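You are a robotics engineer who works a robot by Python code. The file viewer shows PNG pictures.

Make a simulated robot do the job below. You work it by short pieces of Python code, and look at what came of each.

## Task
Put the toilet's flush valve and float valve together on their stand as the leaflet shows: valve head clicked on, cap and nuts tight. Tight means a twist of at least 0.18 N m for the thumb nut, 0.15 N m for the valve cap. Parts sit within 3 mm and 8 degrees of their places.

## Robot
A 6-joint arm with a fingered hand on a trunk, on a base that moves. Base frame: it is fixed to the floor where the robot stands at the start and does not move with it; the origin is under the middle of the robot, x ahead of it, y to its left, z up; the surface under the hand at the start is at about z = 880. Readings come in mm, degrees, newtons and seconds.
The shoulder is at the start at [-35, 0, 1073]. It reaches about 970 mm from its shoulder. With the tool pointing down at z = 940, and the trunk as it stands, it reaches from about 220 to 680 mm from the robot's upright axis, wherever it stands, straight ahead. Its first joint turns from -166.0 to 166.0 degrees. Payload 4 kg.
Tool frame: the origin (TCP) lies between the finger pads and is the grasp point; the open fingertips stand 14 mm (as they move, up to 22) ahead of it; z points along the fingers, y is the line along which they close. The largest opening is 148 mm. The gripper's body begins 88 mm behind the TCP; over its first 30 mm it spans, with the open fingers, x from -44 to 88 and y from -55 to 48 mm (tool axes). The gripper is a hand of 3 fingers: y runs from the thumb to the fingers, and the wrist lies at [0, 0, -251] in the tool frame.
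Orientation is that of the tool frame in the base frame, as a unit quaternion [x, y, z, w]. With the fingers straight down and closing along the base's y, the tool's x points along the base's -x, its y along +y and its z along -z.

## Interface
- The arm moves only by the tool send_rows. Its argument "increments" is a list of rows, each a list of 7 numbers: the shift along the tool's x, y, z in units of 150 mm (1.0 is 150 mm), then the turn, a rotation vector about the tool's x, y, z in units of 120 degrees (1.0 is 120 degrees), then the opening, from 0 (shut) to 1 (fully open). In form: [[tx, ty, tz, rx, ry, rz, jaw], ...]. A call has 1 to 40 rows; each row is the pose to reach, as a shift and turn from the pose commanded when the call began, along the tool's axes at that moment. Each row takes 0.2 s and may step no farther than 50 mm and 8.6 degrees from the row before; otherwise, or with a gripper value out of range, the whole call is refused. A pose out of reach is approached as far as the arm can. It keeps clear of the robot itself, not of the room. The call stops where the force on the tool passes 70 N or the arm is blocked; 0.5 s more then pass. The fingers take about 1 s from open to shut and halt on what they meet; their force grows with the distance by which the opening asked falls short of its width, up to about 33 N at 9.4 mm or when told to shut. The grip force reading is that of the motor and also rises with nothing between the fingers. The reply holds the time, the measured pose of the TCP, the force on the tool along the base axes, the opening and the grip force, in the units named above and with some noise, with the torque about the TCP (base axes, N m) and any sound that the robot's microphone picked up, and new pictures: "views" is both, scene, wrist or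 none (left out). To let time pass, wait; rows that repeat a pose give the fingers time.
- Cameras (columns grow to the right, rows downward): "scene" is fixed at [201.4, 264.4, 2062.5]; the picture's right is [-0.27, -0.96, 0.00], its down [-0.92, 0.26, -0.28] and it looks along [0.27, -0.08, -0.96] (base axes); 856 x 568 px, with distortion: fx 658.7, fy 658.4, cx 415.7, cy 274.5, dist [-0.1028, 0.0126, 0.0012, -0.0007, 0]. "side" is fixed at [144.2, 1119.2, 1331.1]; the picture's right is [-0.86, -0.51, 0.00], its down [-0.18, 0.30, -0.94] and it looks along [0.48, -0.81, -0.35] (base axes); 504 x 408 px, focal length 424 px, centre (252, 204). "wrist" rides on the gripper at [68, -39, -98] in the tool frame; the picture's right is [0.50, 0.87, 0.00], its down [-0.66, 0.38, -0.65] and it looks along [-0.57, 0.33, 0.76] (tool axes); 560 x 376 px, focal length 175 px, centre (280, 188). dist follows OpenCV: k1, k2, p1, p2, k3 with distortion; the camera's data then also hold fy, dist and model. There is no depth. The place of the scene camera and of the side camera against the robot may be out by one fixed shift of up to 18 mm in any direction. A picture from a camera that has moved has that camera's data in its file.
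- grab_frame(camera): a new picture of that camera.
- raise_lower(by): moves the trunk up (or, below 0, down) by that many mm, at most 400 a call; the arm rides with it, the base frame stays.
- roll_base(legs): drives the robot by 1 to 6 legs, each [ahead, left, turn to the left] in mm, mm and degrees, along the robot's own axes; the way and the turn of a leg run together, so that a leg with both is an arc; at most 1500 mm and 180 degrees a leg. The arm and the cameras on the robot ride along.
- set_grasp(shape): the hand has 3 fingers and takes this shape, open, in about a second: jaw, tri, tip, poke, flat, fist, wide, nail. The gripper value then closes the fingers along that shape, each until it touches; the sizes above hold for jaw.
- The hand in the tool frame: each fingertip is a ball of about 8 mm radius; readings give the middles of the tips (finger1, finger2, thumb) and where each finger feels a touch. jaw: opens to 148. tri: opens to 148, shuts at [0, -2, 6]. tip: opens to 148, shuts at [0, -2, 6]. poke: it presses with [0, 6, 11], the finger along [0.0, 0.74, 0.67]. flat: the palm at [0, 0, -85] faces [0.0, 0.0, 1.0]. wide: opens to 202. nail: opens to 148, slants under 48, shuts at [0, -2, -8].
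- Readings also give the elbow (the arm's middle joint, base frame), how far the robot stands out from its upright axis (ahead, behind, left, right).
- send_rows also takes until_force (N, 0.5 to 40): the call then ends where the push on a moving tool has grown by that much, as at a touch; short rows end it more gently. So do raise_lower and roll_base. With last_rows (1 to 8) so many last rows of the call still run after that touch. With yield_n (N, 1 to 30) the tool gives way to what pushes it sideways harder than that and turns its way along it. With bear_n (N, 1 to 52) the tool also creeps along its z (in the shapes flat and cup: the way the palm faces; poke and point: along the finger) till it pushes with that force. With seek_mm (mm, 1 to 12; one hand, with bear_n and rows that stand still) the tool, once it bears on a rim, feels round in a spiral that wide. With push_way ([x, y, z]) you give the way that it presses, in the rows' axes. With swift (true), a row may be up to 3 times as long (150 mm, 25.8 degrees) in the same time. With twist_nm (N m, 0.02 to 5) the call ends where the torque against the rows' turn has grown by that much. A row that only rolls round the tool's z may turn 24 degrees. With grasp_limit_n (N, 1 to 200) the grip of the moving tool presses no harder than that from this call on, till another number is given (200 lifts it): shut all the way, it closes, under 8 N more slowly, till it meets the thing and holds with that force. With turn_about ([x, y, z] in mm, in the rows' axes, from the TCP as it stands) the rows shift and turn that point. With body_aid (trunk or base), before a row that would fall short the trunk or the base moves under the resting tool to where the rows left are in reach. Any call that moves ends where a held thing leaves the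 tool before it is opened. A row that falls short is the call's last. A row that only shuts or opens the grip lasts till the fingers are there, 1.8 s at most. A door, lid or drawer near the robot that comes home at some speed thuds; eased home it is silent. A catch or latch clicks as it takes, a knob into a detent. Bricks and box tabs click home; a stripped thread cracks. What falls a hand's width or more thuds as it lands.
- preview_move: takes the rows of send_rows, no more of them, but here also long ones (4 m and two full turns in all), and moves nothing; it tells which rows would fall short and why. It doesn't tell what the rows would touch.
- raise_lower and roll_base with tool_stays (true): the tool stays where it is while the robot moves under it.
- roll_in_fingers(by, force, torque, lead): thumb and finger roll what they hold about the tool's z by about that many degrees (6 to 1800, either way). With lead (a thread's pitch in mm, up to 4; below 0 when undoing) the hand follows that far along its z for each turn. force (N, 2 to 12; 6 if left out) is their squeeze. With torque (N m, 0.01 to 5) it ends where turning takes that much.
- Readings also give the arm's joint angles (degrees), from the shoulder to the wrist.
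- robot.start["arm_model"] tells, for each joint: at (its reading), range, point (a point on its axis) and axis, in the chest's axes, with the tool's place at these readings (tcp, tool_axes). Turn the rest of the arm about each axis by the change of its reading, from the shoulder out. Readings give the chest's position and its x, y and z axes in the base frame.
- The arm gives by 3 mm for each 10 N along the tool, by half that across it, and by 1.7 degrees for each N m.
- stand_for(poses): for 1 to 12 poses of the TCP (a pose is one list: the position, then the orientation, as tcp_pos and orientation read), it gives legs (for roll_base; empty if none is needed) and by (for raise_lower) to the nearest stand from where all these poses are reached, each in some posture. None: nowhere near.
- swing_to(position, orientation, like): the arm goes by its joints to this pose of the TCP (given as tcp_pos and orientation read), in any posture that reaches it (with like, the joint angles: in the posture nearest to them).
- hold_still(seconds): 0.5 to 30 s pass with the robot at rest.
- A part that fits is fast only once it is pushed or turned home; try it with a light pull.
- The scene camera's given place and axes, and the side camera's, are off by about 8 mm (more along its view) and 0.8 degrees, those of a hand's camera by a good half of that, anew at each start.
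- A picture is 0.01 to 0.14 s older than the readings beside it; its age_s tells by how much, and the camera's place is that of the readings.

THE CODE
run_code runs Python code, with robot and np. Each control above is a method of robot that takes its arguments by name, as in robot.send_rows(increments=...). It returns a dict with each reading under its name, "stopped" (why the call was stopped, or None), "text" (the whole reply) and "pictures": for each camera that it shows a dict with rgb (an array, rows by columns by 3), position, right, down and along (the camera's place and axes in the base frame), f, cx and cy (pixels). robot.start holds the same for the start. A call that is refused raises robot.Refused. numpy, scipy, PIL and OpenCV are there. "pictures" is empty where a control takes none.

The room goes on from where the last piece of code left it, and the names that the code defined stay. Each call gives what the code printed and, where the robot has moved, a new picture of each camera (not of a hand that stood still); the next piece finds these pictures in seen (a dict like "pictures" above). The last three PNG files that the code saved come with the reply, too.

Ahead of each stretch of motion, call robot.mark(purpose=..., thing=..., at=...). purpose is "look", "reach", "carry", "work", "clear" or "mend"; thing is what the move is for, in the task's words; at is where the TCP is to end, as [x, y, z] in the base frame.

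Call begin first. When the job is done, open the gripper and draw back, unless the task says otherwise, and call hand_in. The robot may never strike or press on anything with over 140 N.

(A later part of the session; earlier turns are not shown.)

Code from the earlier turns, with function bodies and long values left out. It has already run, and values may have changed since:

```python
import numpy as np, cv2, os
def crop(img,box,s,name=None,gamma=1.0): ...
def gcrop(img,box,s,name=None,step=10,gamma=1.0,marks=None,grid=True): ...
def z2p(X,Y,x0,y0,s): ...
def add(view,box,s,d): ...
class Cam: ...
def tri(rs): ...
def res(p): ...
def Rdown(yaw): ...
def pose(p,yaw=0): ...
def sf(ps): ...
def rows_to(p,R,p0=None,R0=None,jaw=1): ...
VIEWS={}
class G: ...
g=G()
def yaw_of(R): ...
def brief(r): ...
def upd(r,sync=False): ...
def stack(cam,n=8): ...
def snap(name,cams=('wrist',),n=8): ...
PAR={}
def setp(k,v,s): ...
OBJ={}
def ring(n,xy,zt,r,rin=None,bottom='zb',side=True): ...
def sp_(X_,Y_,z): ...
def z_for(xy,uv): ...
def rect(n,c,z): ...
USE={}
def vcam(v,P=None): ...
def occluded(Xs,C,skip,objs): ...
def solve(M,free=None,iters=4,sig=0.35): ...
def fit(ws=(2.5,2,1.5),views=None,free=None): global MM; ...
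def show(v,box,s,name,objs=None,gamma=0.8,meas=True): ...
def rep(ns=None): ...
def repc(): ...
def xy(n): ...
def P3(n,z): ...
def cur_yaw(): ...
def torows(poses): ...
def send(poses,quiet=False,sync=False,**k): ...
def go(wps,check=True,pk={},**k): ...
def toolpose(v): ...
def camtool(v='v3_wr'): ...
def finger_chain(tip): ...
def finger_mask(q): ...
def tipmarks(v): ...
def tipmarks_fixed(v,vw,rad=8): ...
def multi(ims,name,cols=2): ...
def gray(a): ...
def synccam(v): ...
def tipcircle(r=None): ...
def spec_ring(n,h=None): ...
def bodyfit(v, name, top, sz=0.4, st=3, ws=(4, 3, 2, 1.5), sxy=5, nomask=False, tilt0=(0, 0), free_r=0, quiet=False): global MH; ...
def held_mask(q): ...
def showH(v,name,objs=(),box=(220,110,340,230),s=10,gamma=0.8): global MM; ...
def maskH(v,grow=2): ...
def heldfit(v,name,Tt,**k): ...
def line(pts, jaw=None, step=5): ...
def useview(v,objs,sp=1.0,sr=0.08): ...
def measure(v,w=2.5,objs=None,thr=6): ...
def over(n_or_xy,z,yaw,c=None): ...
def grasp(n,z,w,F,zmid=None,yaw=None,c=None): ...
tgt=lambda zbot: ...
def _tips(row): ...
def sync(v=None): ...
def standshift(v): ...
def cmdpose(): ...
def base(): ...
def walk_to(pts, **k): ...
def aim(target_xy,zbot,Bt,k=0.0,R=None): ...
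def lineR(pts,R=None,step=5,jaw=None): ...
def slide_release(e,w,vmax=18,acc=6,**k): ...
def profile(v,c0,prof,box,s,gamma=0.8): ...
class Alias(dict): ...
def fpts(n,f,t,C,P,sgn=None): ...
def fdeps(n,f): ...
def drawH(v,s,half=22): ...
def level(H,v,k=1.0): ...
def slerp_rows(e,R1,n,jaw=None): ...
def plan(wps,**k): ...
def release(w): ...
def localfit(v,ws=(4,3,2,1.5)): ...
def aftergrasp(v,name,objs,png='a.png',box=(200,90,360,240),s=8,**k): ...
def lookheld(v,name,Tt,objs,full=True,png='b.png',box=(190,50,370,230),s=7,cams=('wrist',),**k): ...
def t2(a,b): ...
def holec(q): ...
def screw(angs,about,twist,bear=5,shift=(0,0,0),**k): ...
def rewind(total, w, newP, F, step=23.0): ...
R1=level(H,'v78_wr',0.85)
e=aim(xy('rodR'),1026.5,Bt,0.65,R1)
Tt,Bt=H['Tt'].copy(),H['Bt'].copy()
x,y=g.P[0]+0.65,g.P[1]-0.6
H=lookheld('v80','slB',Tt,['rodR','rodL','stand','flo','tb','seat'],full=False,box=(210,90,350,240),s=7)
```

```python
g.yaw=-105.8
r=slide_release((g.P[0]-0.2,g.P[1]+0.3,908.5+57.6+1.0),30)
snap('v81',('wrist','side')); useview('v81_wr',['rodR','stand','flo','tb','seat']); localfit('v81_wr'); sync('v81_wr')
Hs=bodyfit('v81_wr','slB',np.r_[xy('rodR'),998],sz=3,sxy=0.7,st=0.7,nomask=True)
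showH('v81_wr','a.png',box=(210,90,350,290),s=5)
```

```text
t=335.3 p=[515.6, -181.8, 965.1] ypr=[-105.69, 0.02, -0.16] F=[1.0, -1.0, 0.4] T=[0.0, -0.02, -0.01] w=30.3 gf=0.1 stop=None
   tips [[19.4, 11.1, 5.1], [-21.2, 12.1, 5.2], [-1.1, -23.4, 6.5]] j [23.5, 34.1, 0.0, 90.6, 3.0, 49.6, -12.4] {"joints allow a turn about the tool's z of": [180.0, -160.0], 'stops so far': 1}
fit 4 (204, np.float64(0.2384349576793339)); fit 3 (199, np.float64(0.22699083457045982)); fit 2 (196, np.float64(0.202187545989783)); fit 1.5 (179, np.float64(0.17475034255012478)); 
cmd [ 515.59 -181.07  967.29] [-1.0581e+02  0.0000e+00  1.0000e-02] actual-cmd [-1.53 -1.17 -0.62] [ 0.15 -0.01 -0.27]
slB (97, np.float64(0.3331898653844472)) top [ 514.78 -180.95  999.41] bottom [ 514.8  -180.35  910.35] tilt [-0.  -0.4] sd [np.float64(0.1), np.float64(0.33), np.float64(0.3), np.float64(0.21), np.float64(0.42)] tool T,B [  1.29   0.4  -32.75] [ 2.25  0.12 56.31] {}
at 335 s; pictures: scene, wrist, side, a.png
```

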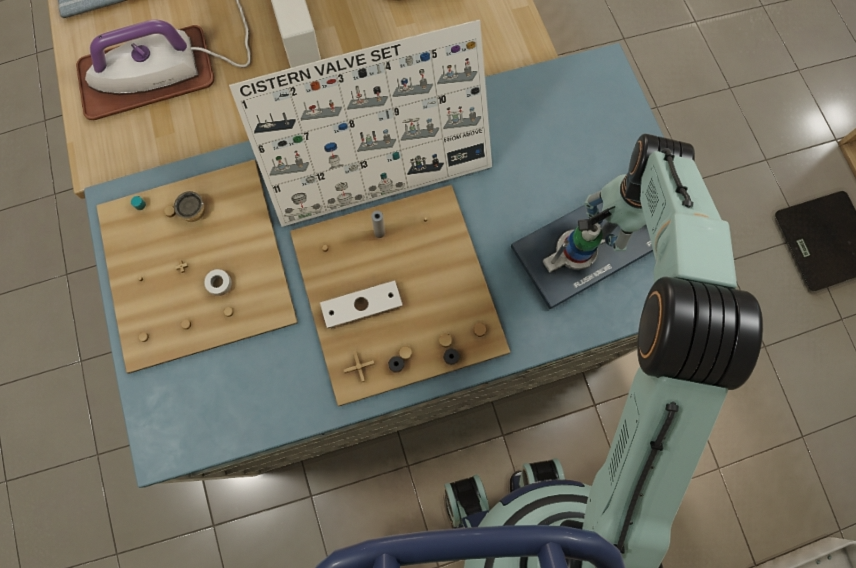

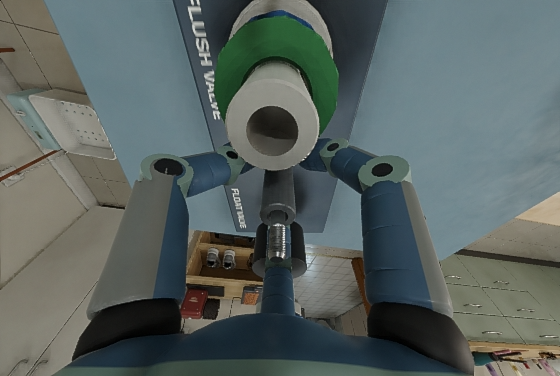

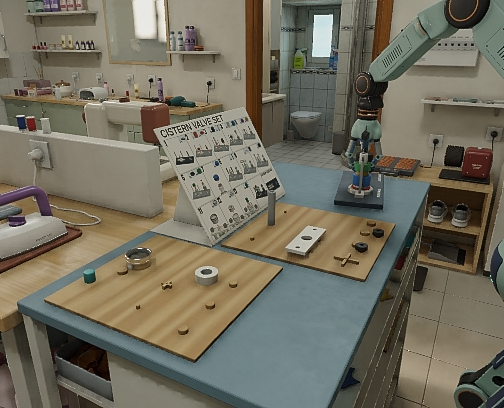

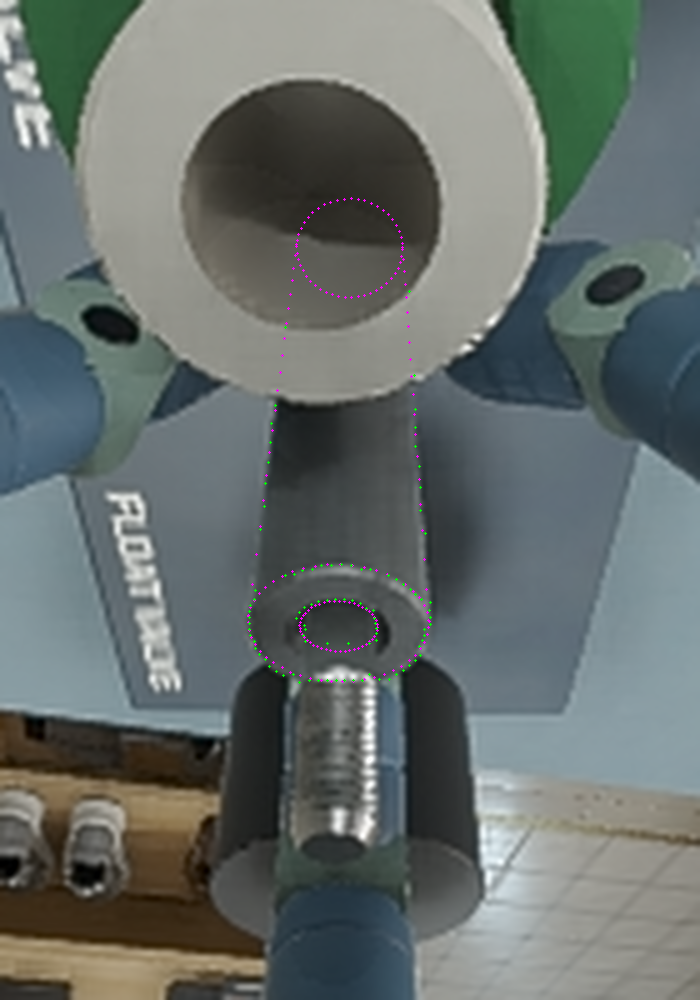

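```python
robot.mark(purpose='reach',thing='second grey sleeve',at=[float(v) for v in over('slA',944,-45.8)])
e=over('slA',944,-45.8)+[1.4,0.9,0]
r=go([((515.3,-181.3,1070),-105.8,30,14),((590,90,1062),-62,36,60),(np.r_[e[0]-1,e[1]-3,1030],-45.8,38,18),(np.r_[e[:2],1002],-45.8,38)])
snap('v82'); useview('v82_wr',['slA','RB','plate','hR','hC'])
localfit('v82_wr'); fit((2,1.5)); sync('v82_wr'); rep(['slA','rodR','rodL'])
show('v82_wr',(200,80,360,240),7,'a.png')
```

```text
t=338.9 p=[631.1, 218.9, 1000.7] ypr=[-45.8, 0.06, 0.15] F=[0.4, 0.5, -0.3] T=[0.0, -0.02, -0.01] w=36.4 gf=0.1 stop=None
   tips [[23.1, 12.9, 6.3], [-23.1, 13.0, 6.1], [0.0, -27.0, 6.2]] j [-17.2, 43.2, 0.0, 66.4, -1.8, 64.7, -29.1] {"joints allow a turn about the tool's z of": [200.0, -140.0], 'stops so far': 1}
fit 4 (137, np.float64(0.2436185438611606)); fit 3 (136, np.float64(0.21849381901764708)); fit 2 (133, np.float64(0.1951779688631685)); fit 1.5 (129, np.float64(0.1906421061179891)); 
fit 2 (25888, np.float64(0.19325943269647466)); fit 1.5 (25403, np.float64(0.1862440529648663)); 
cmd [ 631.59  216.82 1001.68] [-4.58e+01 -1.00e-02 -0.00e+00] actual-cmd [-1.22 -0.49 -1.  ] [0.05 0.06 0.21]
slA x=630.0(0.2) y=215.6(0.2) z=974.6(0.1) r=9.8(0.0) ri=4.4(0.0)
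rodR x=514.9(0.2) y=-181.6(0.2) z=1022.5(0.2) r=3.9(0.0)
rodL x=487.9(0.2) y=-74.9(0.2) z=1024.2(0.2) r=3.9(0.0)
at 339 s; pictures: scene, wrist, side, a.png
```

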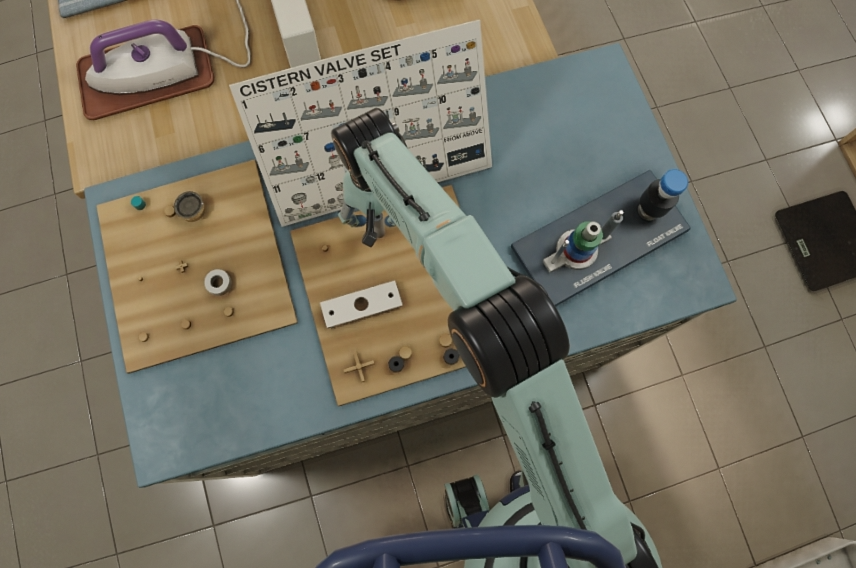

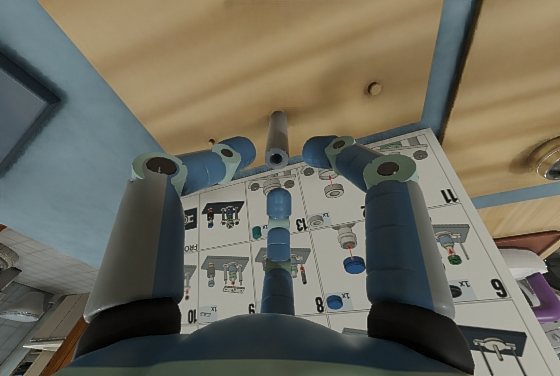

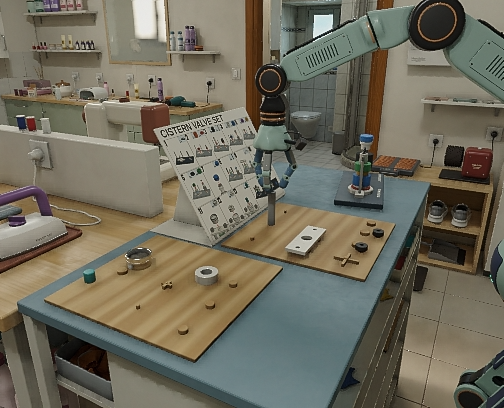

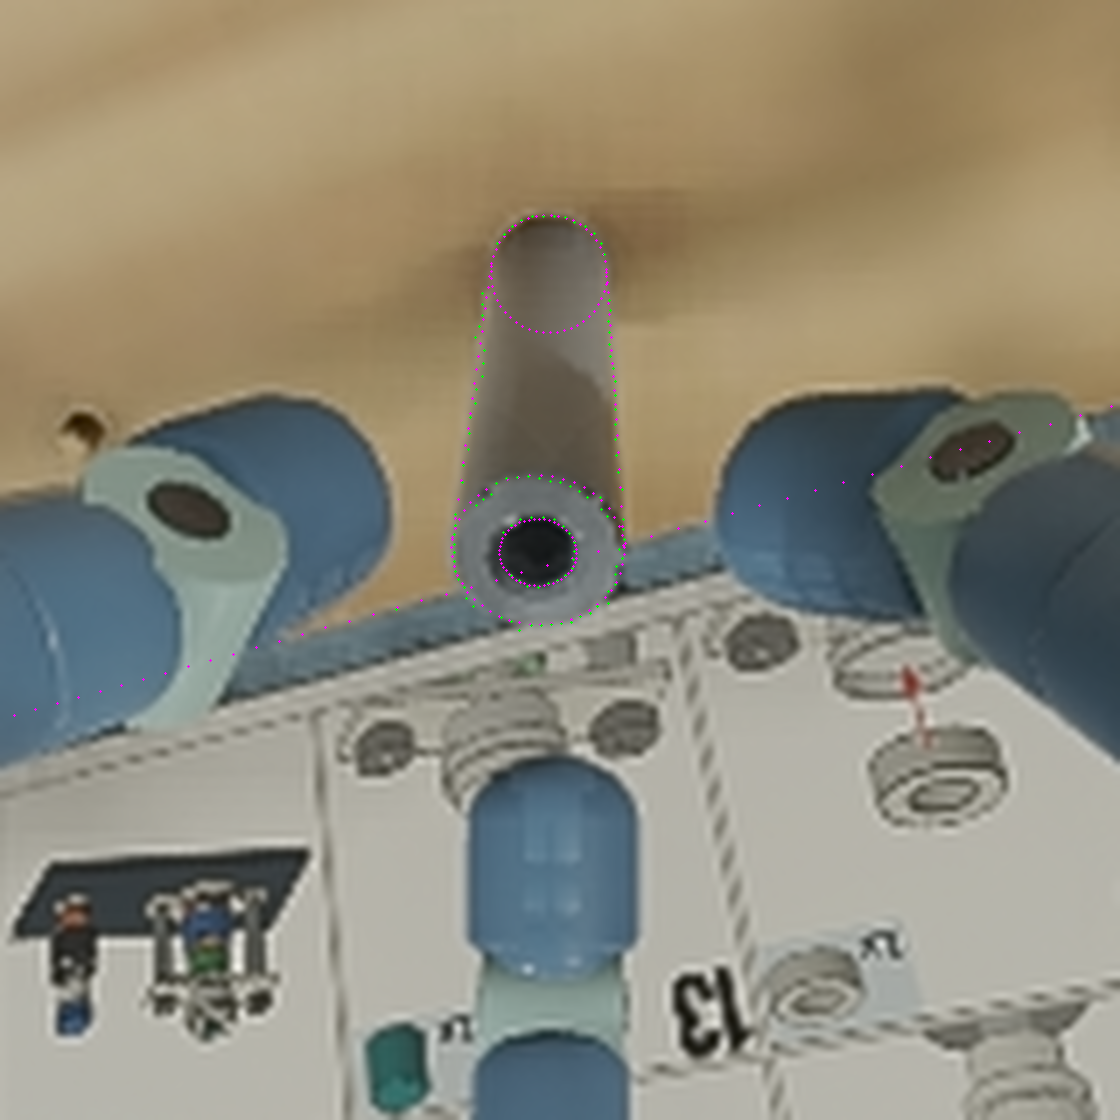

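```python
spec_ring('slA'); CG=np.array([0.5,0.6])
e=over('slA',944.5,-45.8,CG)+[1.4,0.8,0]
r=go([(np.r_[e[:2],985],-45.8,36,10),(e,-45.8,27)],pk=dict(vmax=16,acc=4))
snap('v83'); useview('v83_wr',['slA','RB'])
localfit('v83_wr'); p=sync('v83_wr'); d=toolpose('v83_wr')[1].inv().apply(P3('slA',935)-p); print('sleeve in tool',d.round(2))
dd=g.R.apply(np.r_[d[:2]-CG,0]); dd=dd*(np.linalg.norm(dd)>0.8); print(dd)
r=send(([(g.P+dd,g.R,g.jaw,g.yaw)] if dd.any() else [])+[(g.P+dd,g.R,0,g.yaw)],grasp_limit_n=7.5)
H=aftergrasp('v84','slA',['RB'],box=(210,110,350,240),s=8)
```

```text
t=340.7 p=[629.3, 214.9, 943.8] ypr=[-45.8, 0.06, 0.15] F=[0.1, 0.0, 0.3] T=[0.01, -0.03, 0.02] w=26.7 gf=0.1 stop=None
   tips [[19.8, 10.4, 6.1], [-19.1, 11.3, 5.9], [0.6, -22.6, 5.7]] j [-16.9, 46.8, 0.0, 69.3, -1.8, 58.2, -29.2] {"joints allow a turn about the tool's z of": [200.0, -140.0], 'stops so far': 1}
fit 4 (75, np.float64(0.25444578605125223)); fit 3 (78, np.float64(0.16859636864904243)); fit 2 (78, np.float64(0.15665496659556194)); fit 1.5 (77, np.float64(0.1502226864414289)); 
cmd [631.32 215.42 944.39] [-4.58e+01  1.00e-02 -0.00e+00] actual-cmd [-2.59 -1.19 -0.07] [-0.03  0.13  0.18]
sleeve in tool [0.03 1.84 9.32]
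[ 1.21258880e+00  5.24698214e-01 -2.01182755e-04]
t=342.0 p=[630.6, 214.7, 943.5] ypr=[-45.8, 0.02, 0.26] F=[0.2, 0.1, -0.5] T=[-0.01, 0.01, -0.02] w=15.1 gf=7.2 stop=None
   tips [[13.2, 7.0, 6.3], [-12.9, 6.8, 6.1], [-0.4, -14.5, 6.3]] j [-16.8, 47.0, 0.0, 68.9, -1.8, 58.4, -29.3] {'touch': [[8.5, 5.6, 5.7], [-8.1, 5.1, 6.2], [-1.7, -8.7, 6.0]], "joints allow a turn about the tool's z of": [200.0, -140.0], 'stops so far': 1}
fit 3 (20, np.float64(0.06287514058599636)); fit 2 (20, np.float64(0.07658232682823614)); fit 1.5 (20, np.float64(0.06850154585436058)); 
slA (108, np.float64(0.2537038934455068)) top [630.28 215.94 975.25] bottom [630.27 215.69 886.32] tilt [0.  0.2] sd [np.float64(0.28), np.float64(0.11), np.float64(0.26), np.float64(0.15), np.float64(0.14)] tool T,B [  1.14   1.45 -30.77] [ 0.79  1.07 58.16] {}
cmd [632.58 215.92 944.4 ] [-4.58e+01  1.00e-02 -0.00e+00] actual-cmd [-2.54 -1.71  0.08] [ 0.02 -0.02  0.17]
[[13.1, 7.1, 6.3], [-13.1, 7.0, 6.1], [-0.2, -15.1, 6.0]]
at 342 s; pictures: scene, wrist, side, a.png
```

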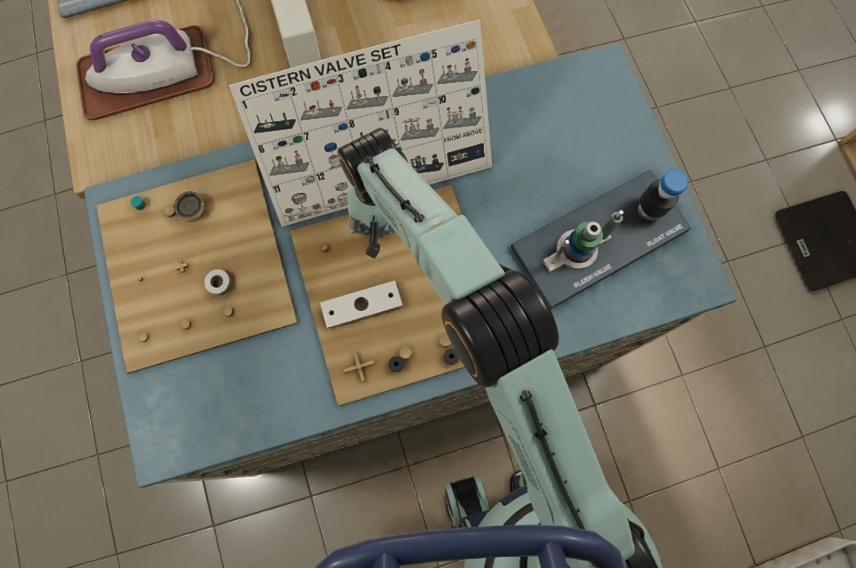

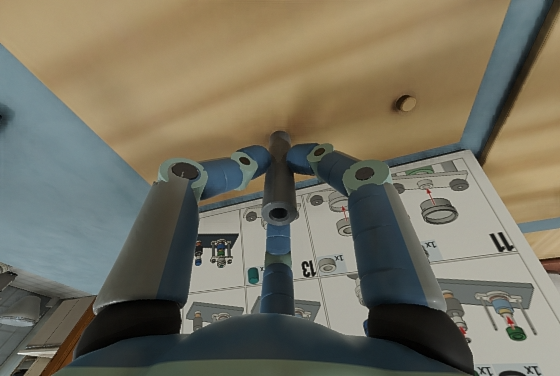

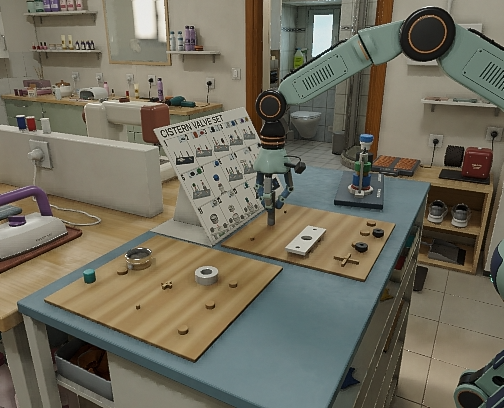

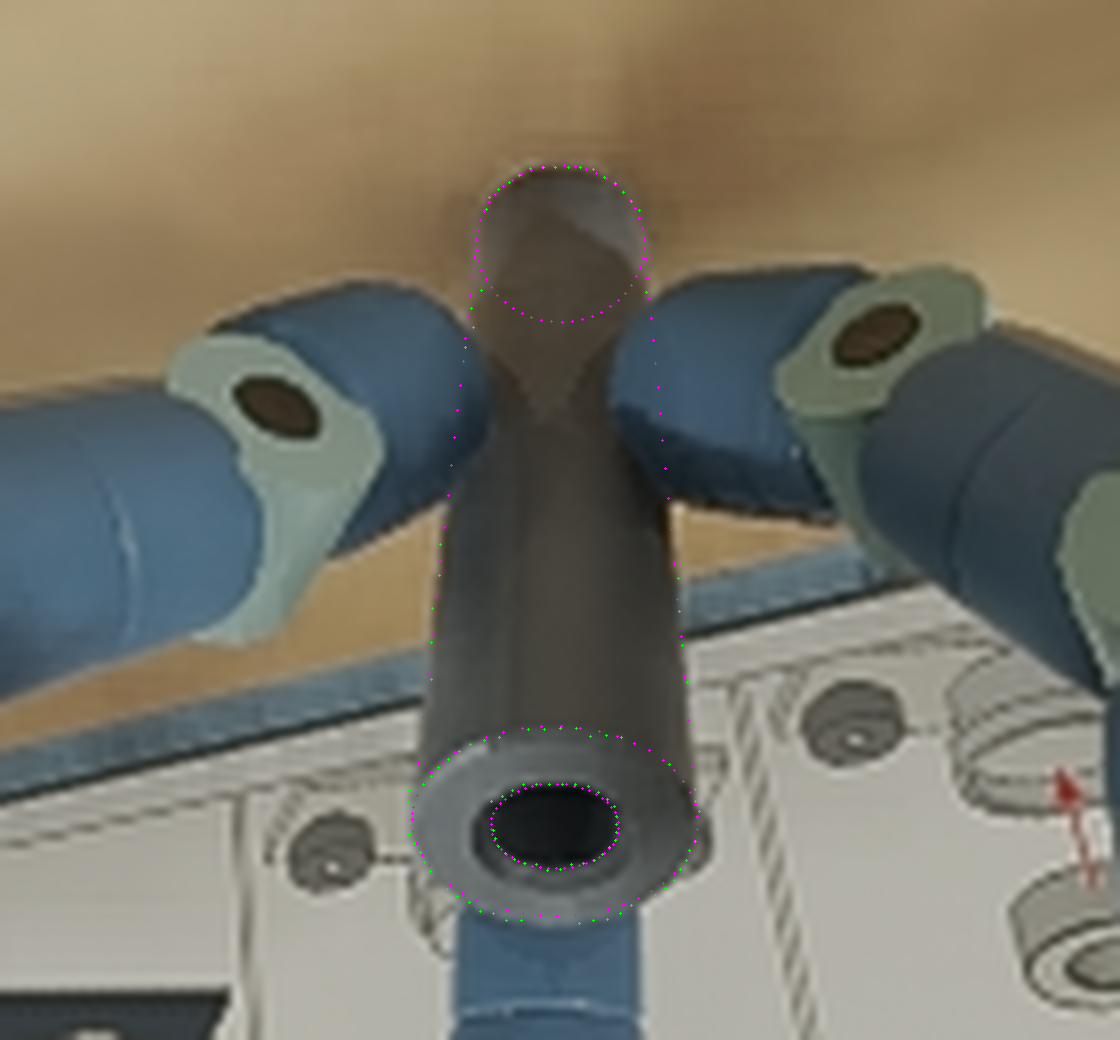

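```python
Tt,Bt=H['Tt'].copy(),H['Bt'].copy()
e=aim(xy('rodL'),1023+8,Bt,0,Rdown(-45.8))+[1.3,1.4,0]
robot.mark(purpose='carry',thing='second grey sleeve',at=[float(e[0]),float(e[1]),968.5])
r=go([((632.5,215.9,1000),-45.8,0,25),((565,80,1105),-45.8,0,50),(np.r_[e[0]+2,e[1]+4,1108],-45.8,0,14),(e,-45.8,0)],pk=dict(vmax=36,acc=7))
H=lookheld('v85','slA',Tt,['rodL','stand','flo','tb','seat'],box=(210,90,350,240),s=8)
print(xy('rodL'),PAR['rodL.z'])
```

```text
t=346.1 p=[489.8, -75.3, 1088.7] ypr=[-45.64, 0.19, -0.17] F=[0.8, 0.1, 0.0] T=[-0.01, 0.0, 0.02] w=15.2 gf=7.1 stop=None
   tips [[13.2, 7.0, 6.3], [-12.9, 6.8, 6.1], [0.4, -13.8, 4.7]] j [14.0, 16.1, 0.0, 98.2, 1.5, 59.9, -61.7] {'touch': [[8.4, 5.4, 5.9], [-9.7, 4.4, 5.8], [-0.5, -8.8, 5.0]], "joints allow a turn about the tool's z of": [230.0, -110.0], 'stops so far': 1}
fit 4 (134, np.float64(0.2583546502783701)); fit 3 (130, np.float64(0.23248613760384262)); fit 2 (126, np.float64(0.21761609034741125)); fit 1.5 (118, np.float64(0.19054789193456578)); 
fit 2 (26119, np.float64(0.1928004421393221)); fit 1.5 (25614, np.float64(0.18583129279321925)); 
cmd [ 489.12  -74.69 1089.35] [-45.79   0.     0.  ] actual-cmd [-1.37 -1.47  0.41] [ 0.09  0.01 -0.06]
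slA (103, np.float64(0.2623627868135636)) top [ 488.25  -74.38 1120.97] bottom [ 487.2   -74.96 1032.04] tilt [0.7 0.4] sd [np.float64(0.3), np.float64(0.1), np.float64(0.26), np.float64(0.19), np.float64(0.13)] tool T,B [  0.91   1.56 -31.21] [ 1.28  0.5  57.71] {}
[487.88599915 -74.92260242] 1024.2513814236318
at 346 s; pictures: scene, wrist, side, b.png
```

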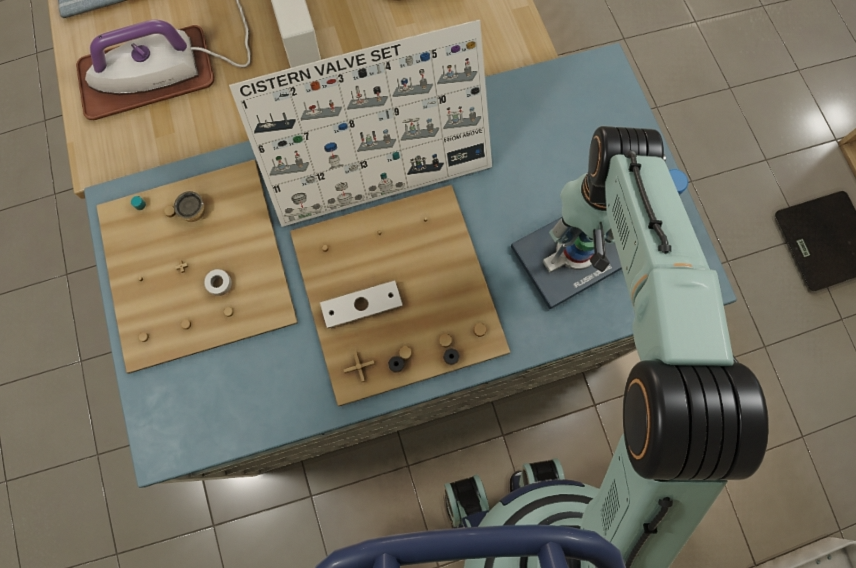

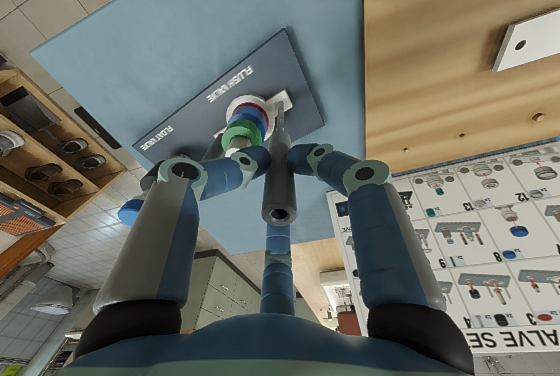

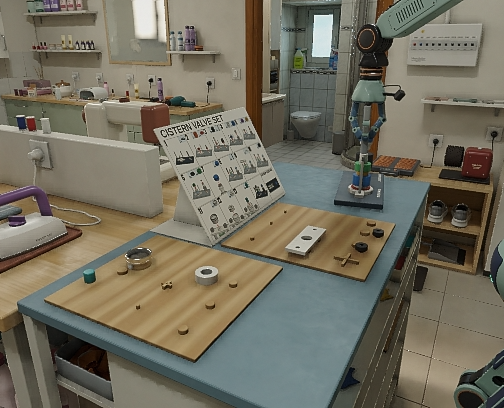

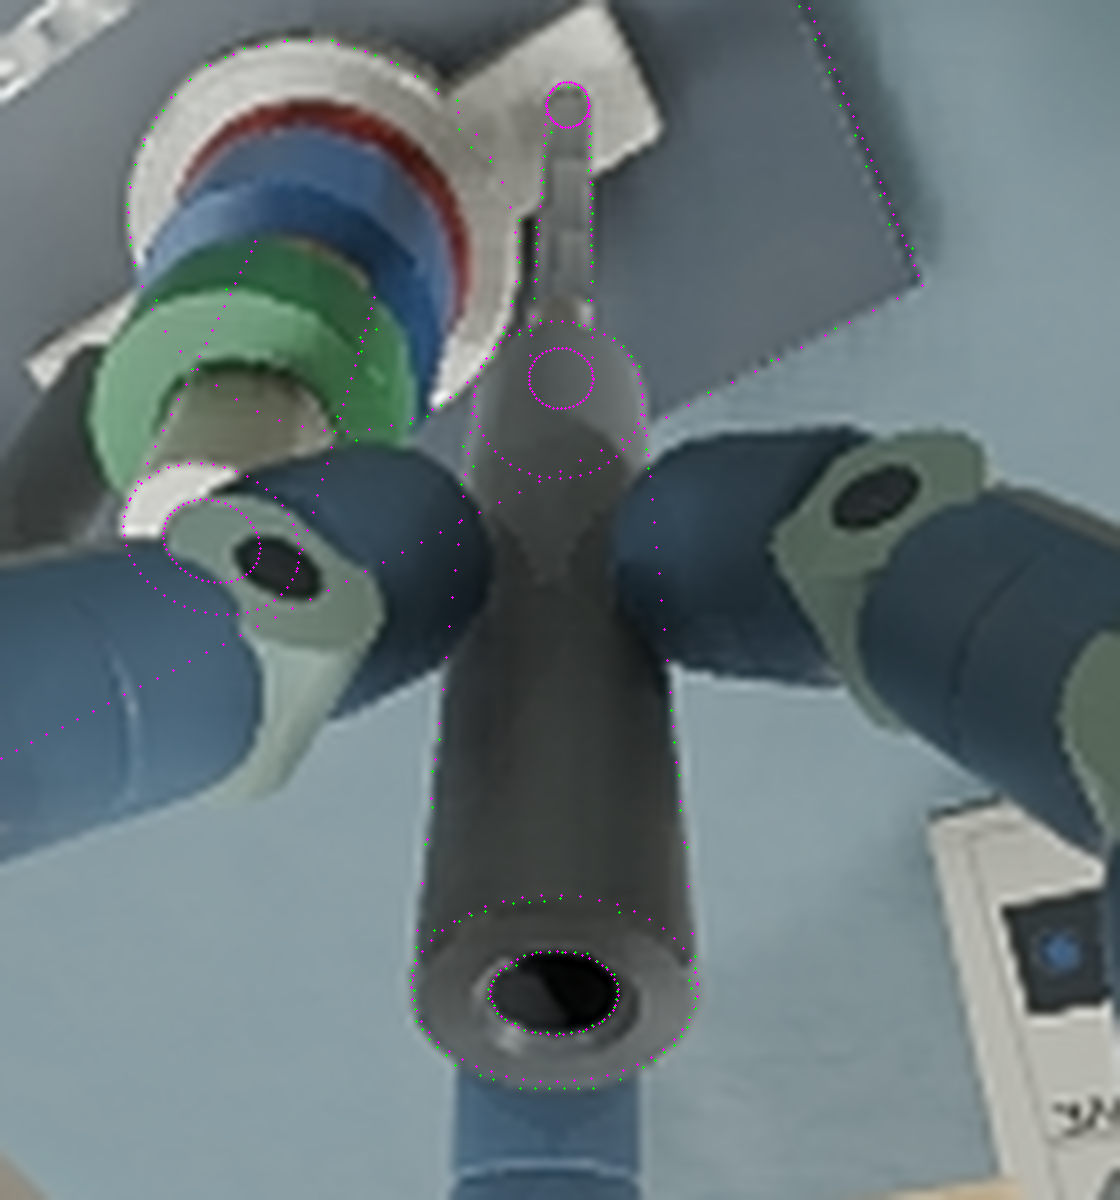

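```python
Tt,Bt=H['Tt'].copy(),H['Bt'].copy()
x,y=g.P[0]+0.4,g.P[1]-0.1
r=send([((x,y,z),Rdown(-45.8),0,-45.8) for z in (1087.5,1085,1083,1081,1079,1077,1074,1070,1066,1062)],until_force=3)
if not r['stopped']:
    r=slide_release((x,y,909.5+57.7+1.0),30)
snap('v86',('wrist','side')); useview('v86_wr',['rodL','stand','flo','tb','seat']); localfit('v86_wr'); sync('v86_wr')
Hs=bodyfit('v86_wr','slA',np.r_[xy('rodL'),999],sz=3,sxy=0.7,st=0.7,nomask=True)
showH('v86_wr','a.png',box=(180,90,350,290),s=5)
```

```text
t=348.6 p=[489.9, -76.4, 1061.8] ypr=[-45.64, 0.19, -0.17] F=[0.4, -0.5, -1.0] T=[0.0, -0.01, -0.03] w=15.4 gf=7.5 stop=None
   tips [[13.2, 7.0, 6.3], [-14.4, 7.4, 5.3], [0.4, -13.8, 4.7]] j [13.9, 18.1, 0.0, 100.1, 1.6, 55.9, -61.7] {'touch': [[8.5, 5.1, 5.9], [-9.3, 4.8, 6.5], [-1.0, -9.6, 4.7]], "joints allow a turn about the tool's z of": [230.0, -110.0], 'stops so far': 1}
t=351.2 p=[490.5, -73.5, 969.1] ypr=[-45.64, 0.09, -0.21] F=[-0.4, 0.2, 0.0] T=[0.03, -0.01, 0.04] w=29.1 gf=0.1 stop=None
   tips [[20.0, 11.3, 5.5], [-20.3, 11.4, 5.7], [-0.9, -23.2, 6.4]] j [13.4, 26.0, 0.0, 104.9, 1.9, 43.2, -61.7] {"joints allow a turn about the tool's z of": [230.0, -110.0], 'stops so far': 1}
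fit 4 (153, np.float64(0.24078052922186804)); fit 3 (151, np.float64(0.22904851552704292)); fit 2 (142, np.float64(0.1824966836607511)); fit 1.5 (137, np.float64(0.1601456998157808)); 
cmd [489.37 -74.95 968.27] [-4.581e+01  0.000e+00  1.000e-02] actual-cmd [-0.02  0.99  1.04] [ 0.05 -0.02 -0.08]
slA (107, np.float64(0.2123005924517414)) top [487.93 -73.7  999.28] bottom [488.01 -73.54 910.35] tilt [-0.1 -0.1] sd [np.float64(0.34), np.float64(0.13), np.float64(0.28), np.float64(0.18), np.float64(0.11)] tool T,B [  1.14  -0.85 -29.96] [ 1.29 -0.62 58.97] {}
at 351 s; pictures: scene, wrist, side, a.png
```

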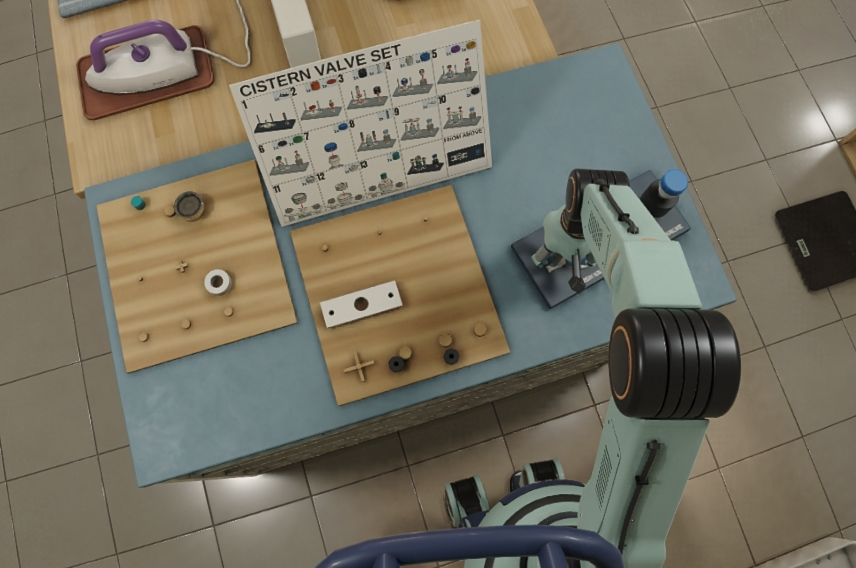

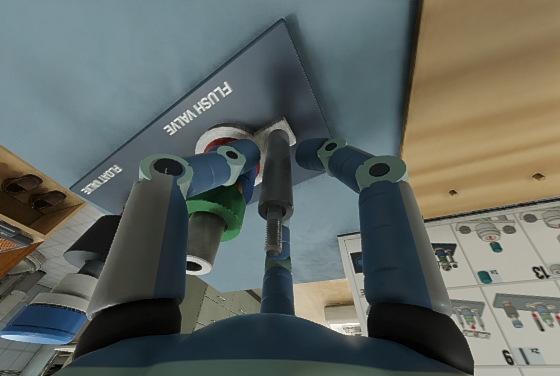

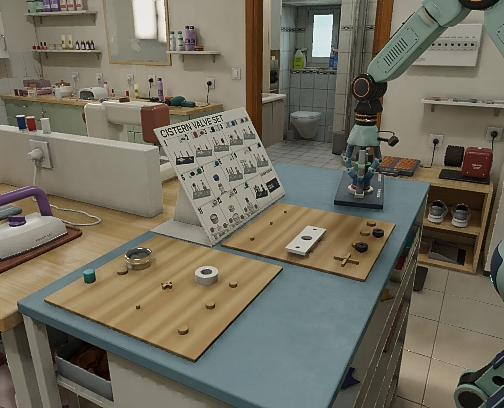

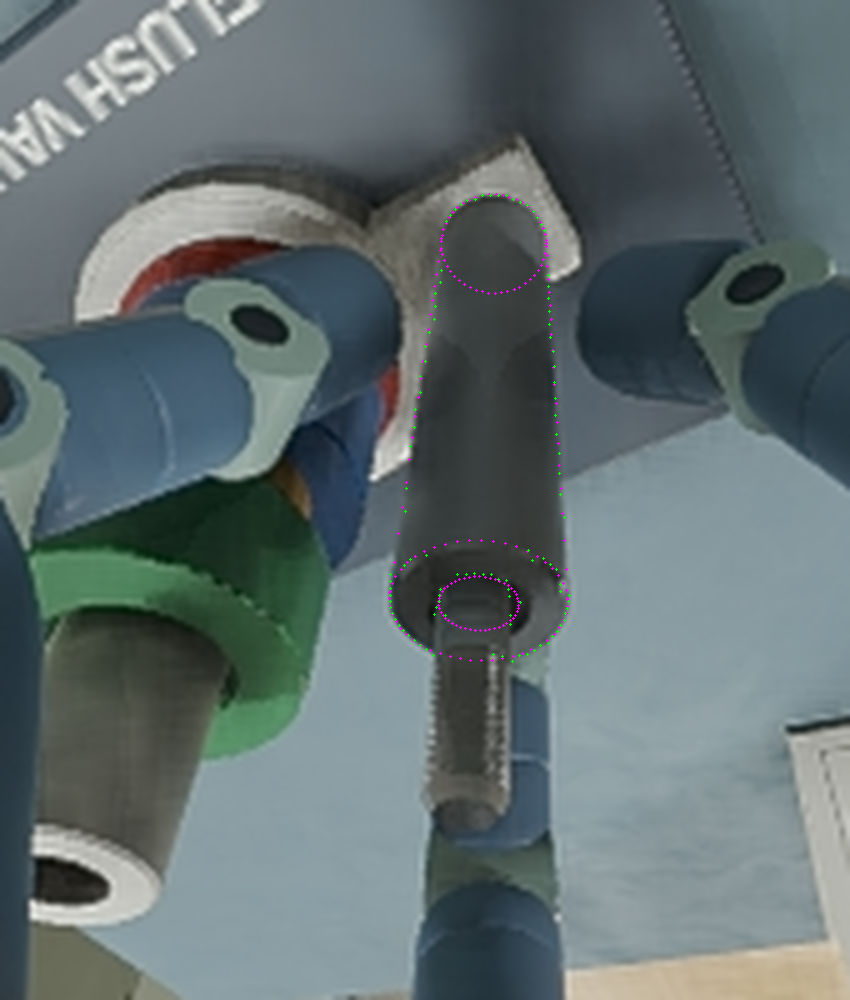

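```python
q=stack('side',8)
c=vcam('v0_si'); a=np.radians(PAR['plate.a']); ux=np.array([np.cos(a),np.sin(a)]); uy=np.array([-np.sin(a),np.cos(a)]); c0=xy('plate')
cor=[c0+sx*PAR['plate.u']*ux+sy*PAR['plate.v']*uy for sx,sy in((1,1),(1,-1),(-1,-1),(-1,1))]
mk=[c.proj(np.array([[*p,z] for p in cor for z in (903.1,897.1,885.7)]))]
i1=gcrop(q['rgb'],(275,215,335,265),12,None,gamma=0.8,grid=False)
i2=gcrop(q['rgb'],(275,215,335,265),12,None,gamma=0.8,grid=False,marks=mk)
multi([i1,i2],'a.png')
print(OBJ['plate'],[v for v in USE if 'plate' in USE[v]])
ims=[]
for v in ('v50_wr','v55_wr'):
    c=vcam(v); mk=[c.proj(np.array([[*p,z] for p in cor for z in (903.1,897.1,885.7)]))]
    ims.append(gcrop(VIEWS[v]['rgb'],(10,215,120,285),7,None,gamma=0.8,grid=False,marks=mk))
multi(ims,'b.png')
```

```text
{'F': [('edge', 'plate.z', 0), ('edge', 'plate.z', 1), ('edge', 'plate.z', 2), ('edge', 'plate.z', 3)], 'solid': []} ['v1_sc', 'v0_si', 'v0_wr', 'v1_wr', 'v2_wr', 'v8_wr', 'v9_wr', 'v13_wr', 'v19_wr', 'v20_wr', 'v31_wr', 'v32_wr', 'v45_wr', 'v50_wr', 'v59_wr', 'v60_wr', 'v82_wr']
at 351 s; pictures: a.png, b.png
```

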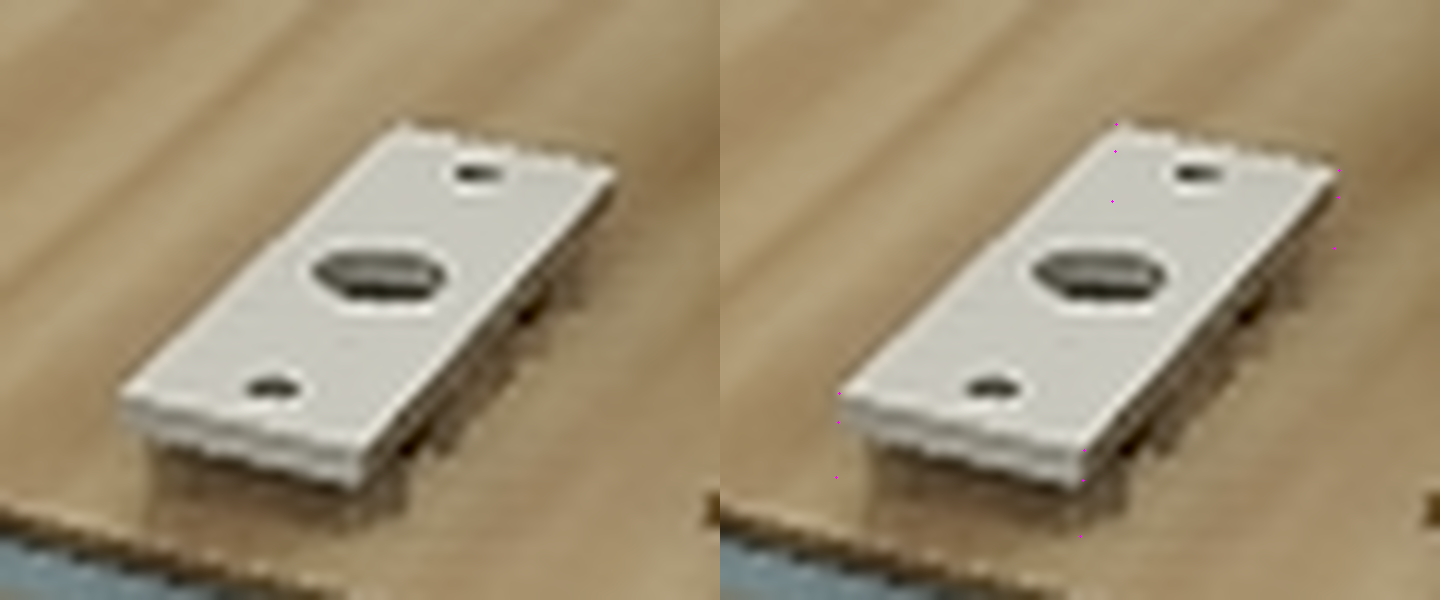

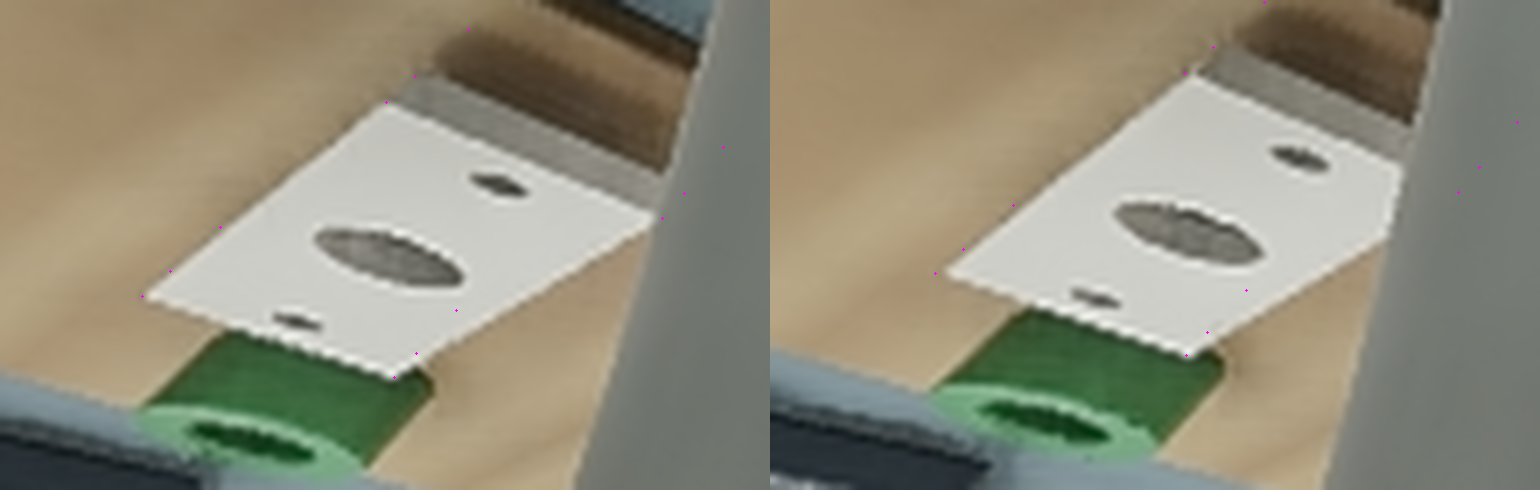

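```python
YP=PAR['plate.a']-90; CP=np.array([0.5,-9.8])
robot.mark(purpose='reach',thing='bridge plate',at=[float(v) for v in over('hC',909,YP,CP)])
e=over('hC',952,YP,CP)+[0.8,0.3,0]
r=go([((489.2,-74.9,1072),-45.8,30,16),((503,130,1052),-70,70,60),(np.r_[e[0],e[1]-8,990],YP,88,25),(e,YP,88)])
snap('v87'); useview('v87_wr',['plate','hL','hC','hR','RB','nutA','nutB'])
localfit('v87_wr'); fit((2,1.5)); sync('v87_wr'); rep(['plate','hL','hC','hR','nutA','nutB'])
show('v87_wr',(170,20,390,240),5,'a.png')
```

```text
t=354.7 p=[511.7, 277.4, 952.9] ypr=[-87.49, 0.0, -0.0] F=[-0.6, 0.7, -0.5] T=[0.02, -0.02, 0.01] w=87.2 gf=0.0 stop=None
   tips [[44.7, 26.2, 4.9], [-44.5, 25.1, 5.4], [-0.1, -51.7, 5.2]] j [-26.6, 33.7, 0.0, 94.3, -3.8, 46.5, 23.8] {"joints allow a turn about the tool's z of": [140.0, -190.0], 'stops so far': 1}
fit 4 (312, np.float64(0.2788729071811897)); fit 3 (313, np.float64(0.18598654034549364)); fit 2 (308, np.float64(0.19219469032806902)); fit 1.5 (301, np.float64(0.18136449921471107)); 
fit 2 (26570, np.float64(0.19326645461747616)); fit 1.5 (26054, np.float64(0.1870897456180995)); 
cmd [512.65 280.33 952.  ] [-8.76e+01  0.00e+00 -1.00e-02] actual-cmd [-1.91 -2.9   1.02] [ 0.15 -0.11 -0.11]
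plate z=903.2(0.1) x=502.0(0.2) y=280.3(0.2) a=2.4(0.0) u=24.0(0.0) v=70.1(0.0)
hL x=499.8(0.2) y=335.6(0.2) r=4.9(0.0)
hC x=502.1(0.2) y=280.2(0.2) r=12.7(0.0)
hR x=504.4(0.2) y=225.3(0.2) r=4.9(0.0)
nutA x=382.4(0.2) y=246.6(0.2) z=901.4(0.1) r=13.5(0.0) ri=4.5(0.0)
nutB x=370.5(0.2) y=149.5(0.2) z=901.4(0.2) r=13.5(0.1) ri=4.5(0.1)
at 355 s; pictures: scene, wrist, side, a.png
```

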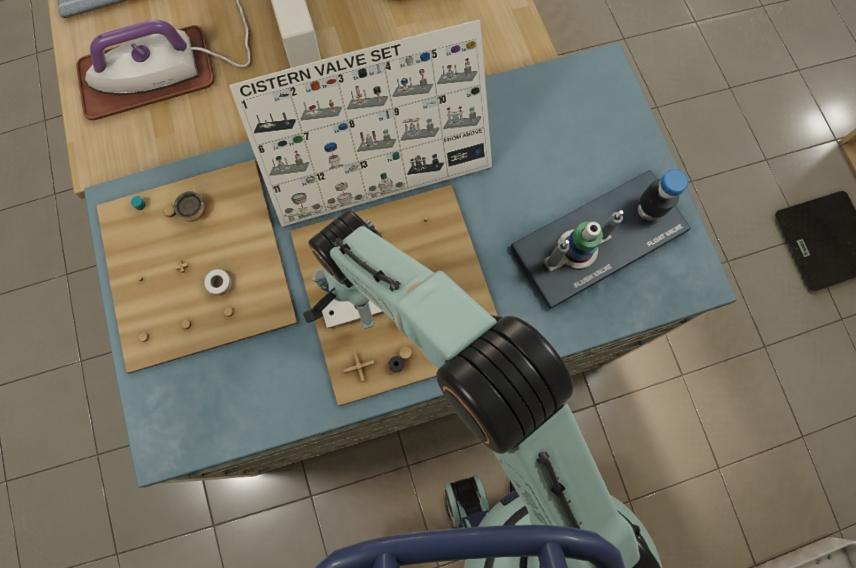

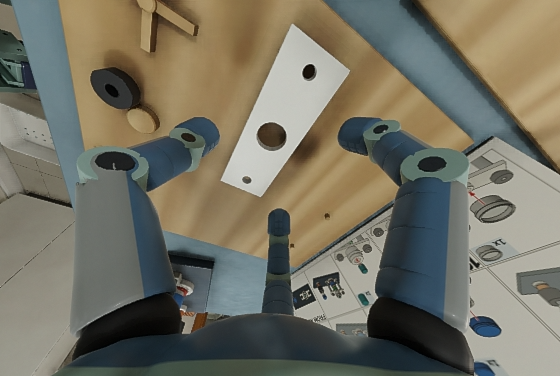

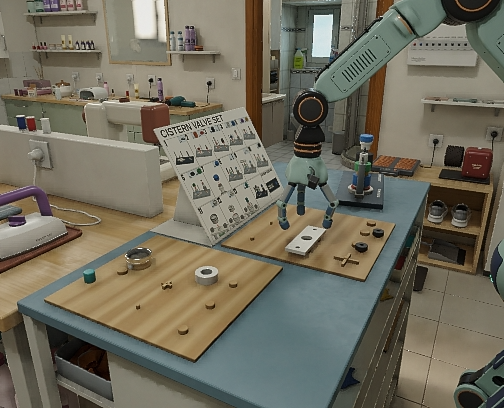

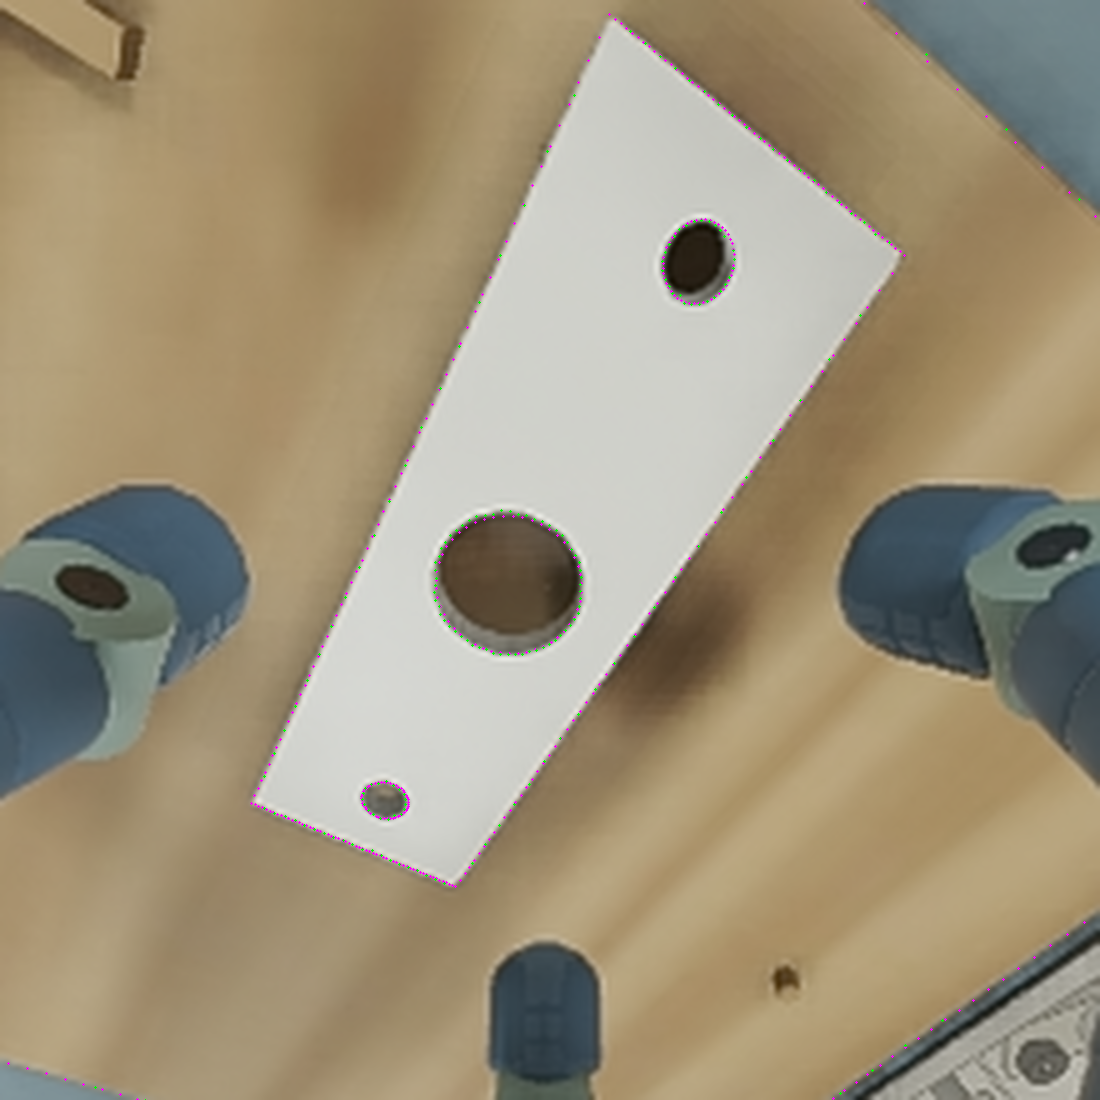

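```python
e=over('hC',907.8,YP,CP)+[1.4,1.8,0]
ps=plan([(np.r_[e[:2],930],YP,88,15),(e,YP,86)],vmax=18,acc=6); ps+=[(e,ps[-1][1],0,YP)]
r=send(ps,grasp_limit_n=12)
snap('v88',('wrist','side')); useview('v88_wr',['RB','nutA','nutB']); localfit('v88_wr'); sync('v88_wr'); print(g.tips.round(1))
show('v88_wr',(150,0,410,260),4,'a.png',objs=['plate','hL','hC','hR','nutA'])
```

```text
t=357.5 p=[513.4, 281.8, 909.3] ypr=[-87.49, -0.08, 0.08] F=[0.8, 0.4, 0.0] T=[-0.01, -0.01, -0.02] w=64.6 gf=10.0 stop=None
   tips [[36.3, 20.3, 6.0], [-32.6, 18.7, 6.8], [0.5, -41.4, 5.9]] j [-26.6, 38.3, 0.0, 94.5, -4.1, 41.8, 24.2] {'touch': [None, [-31.7, 11.6, 7.1], [-0.5, -34.9, 5.8]], "joints allow a turn about the tool's z of": [140.0, -190.0], 'stops so far': 1}
fit 4 (206, np.float64(0.24367510407371598)); fit 3 (203, np.float64(0.22043216375636993)); fit 2 (203, np.float64(0.20625097226475386)); fit 1.5 (202, np.float64(0.20398794284747745)); 
cmd [513.47 282.02 907.8 ] [-8.76e+01 -0.00e+00 -1.00e-02] actual-cmd [-1.71 -1.85  1.  ] [ 0.18 -0.1  -0.05]
[[ 35.7  20.1   6.1]
 [-32.2  19.1   7. ]
 [ -0.1 -41.9   6. ]]
at 357 s; pictures: scene, wrist, side, a.png
```

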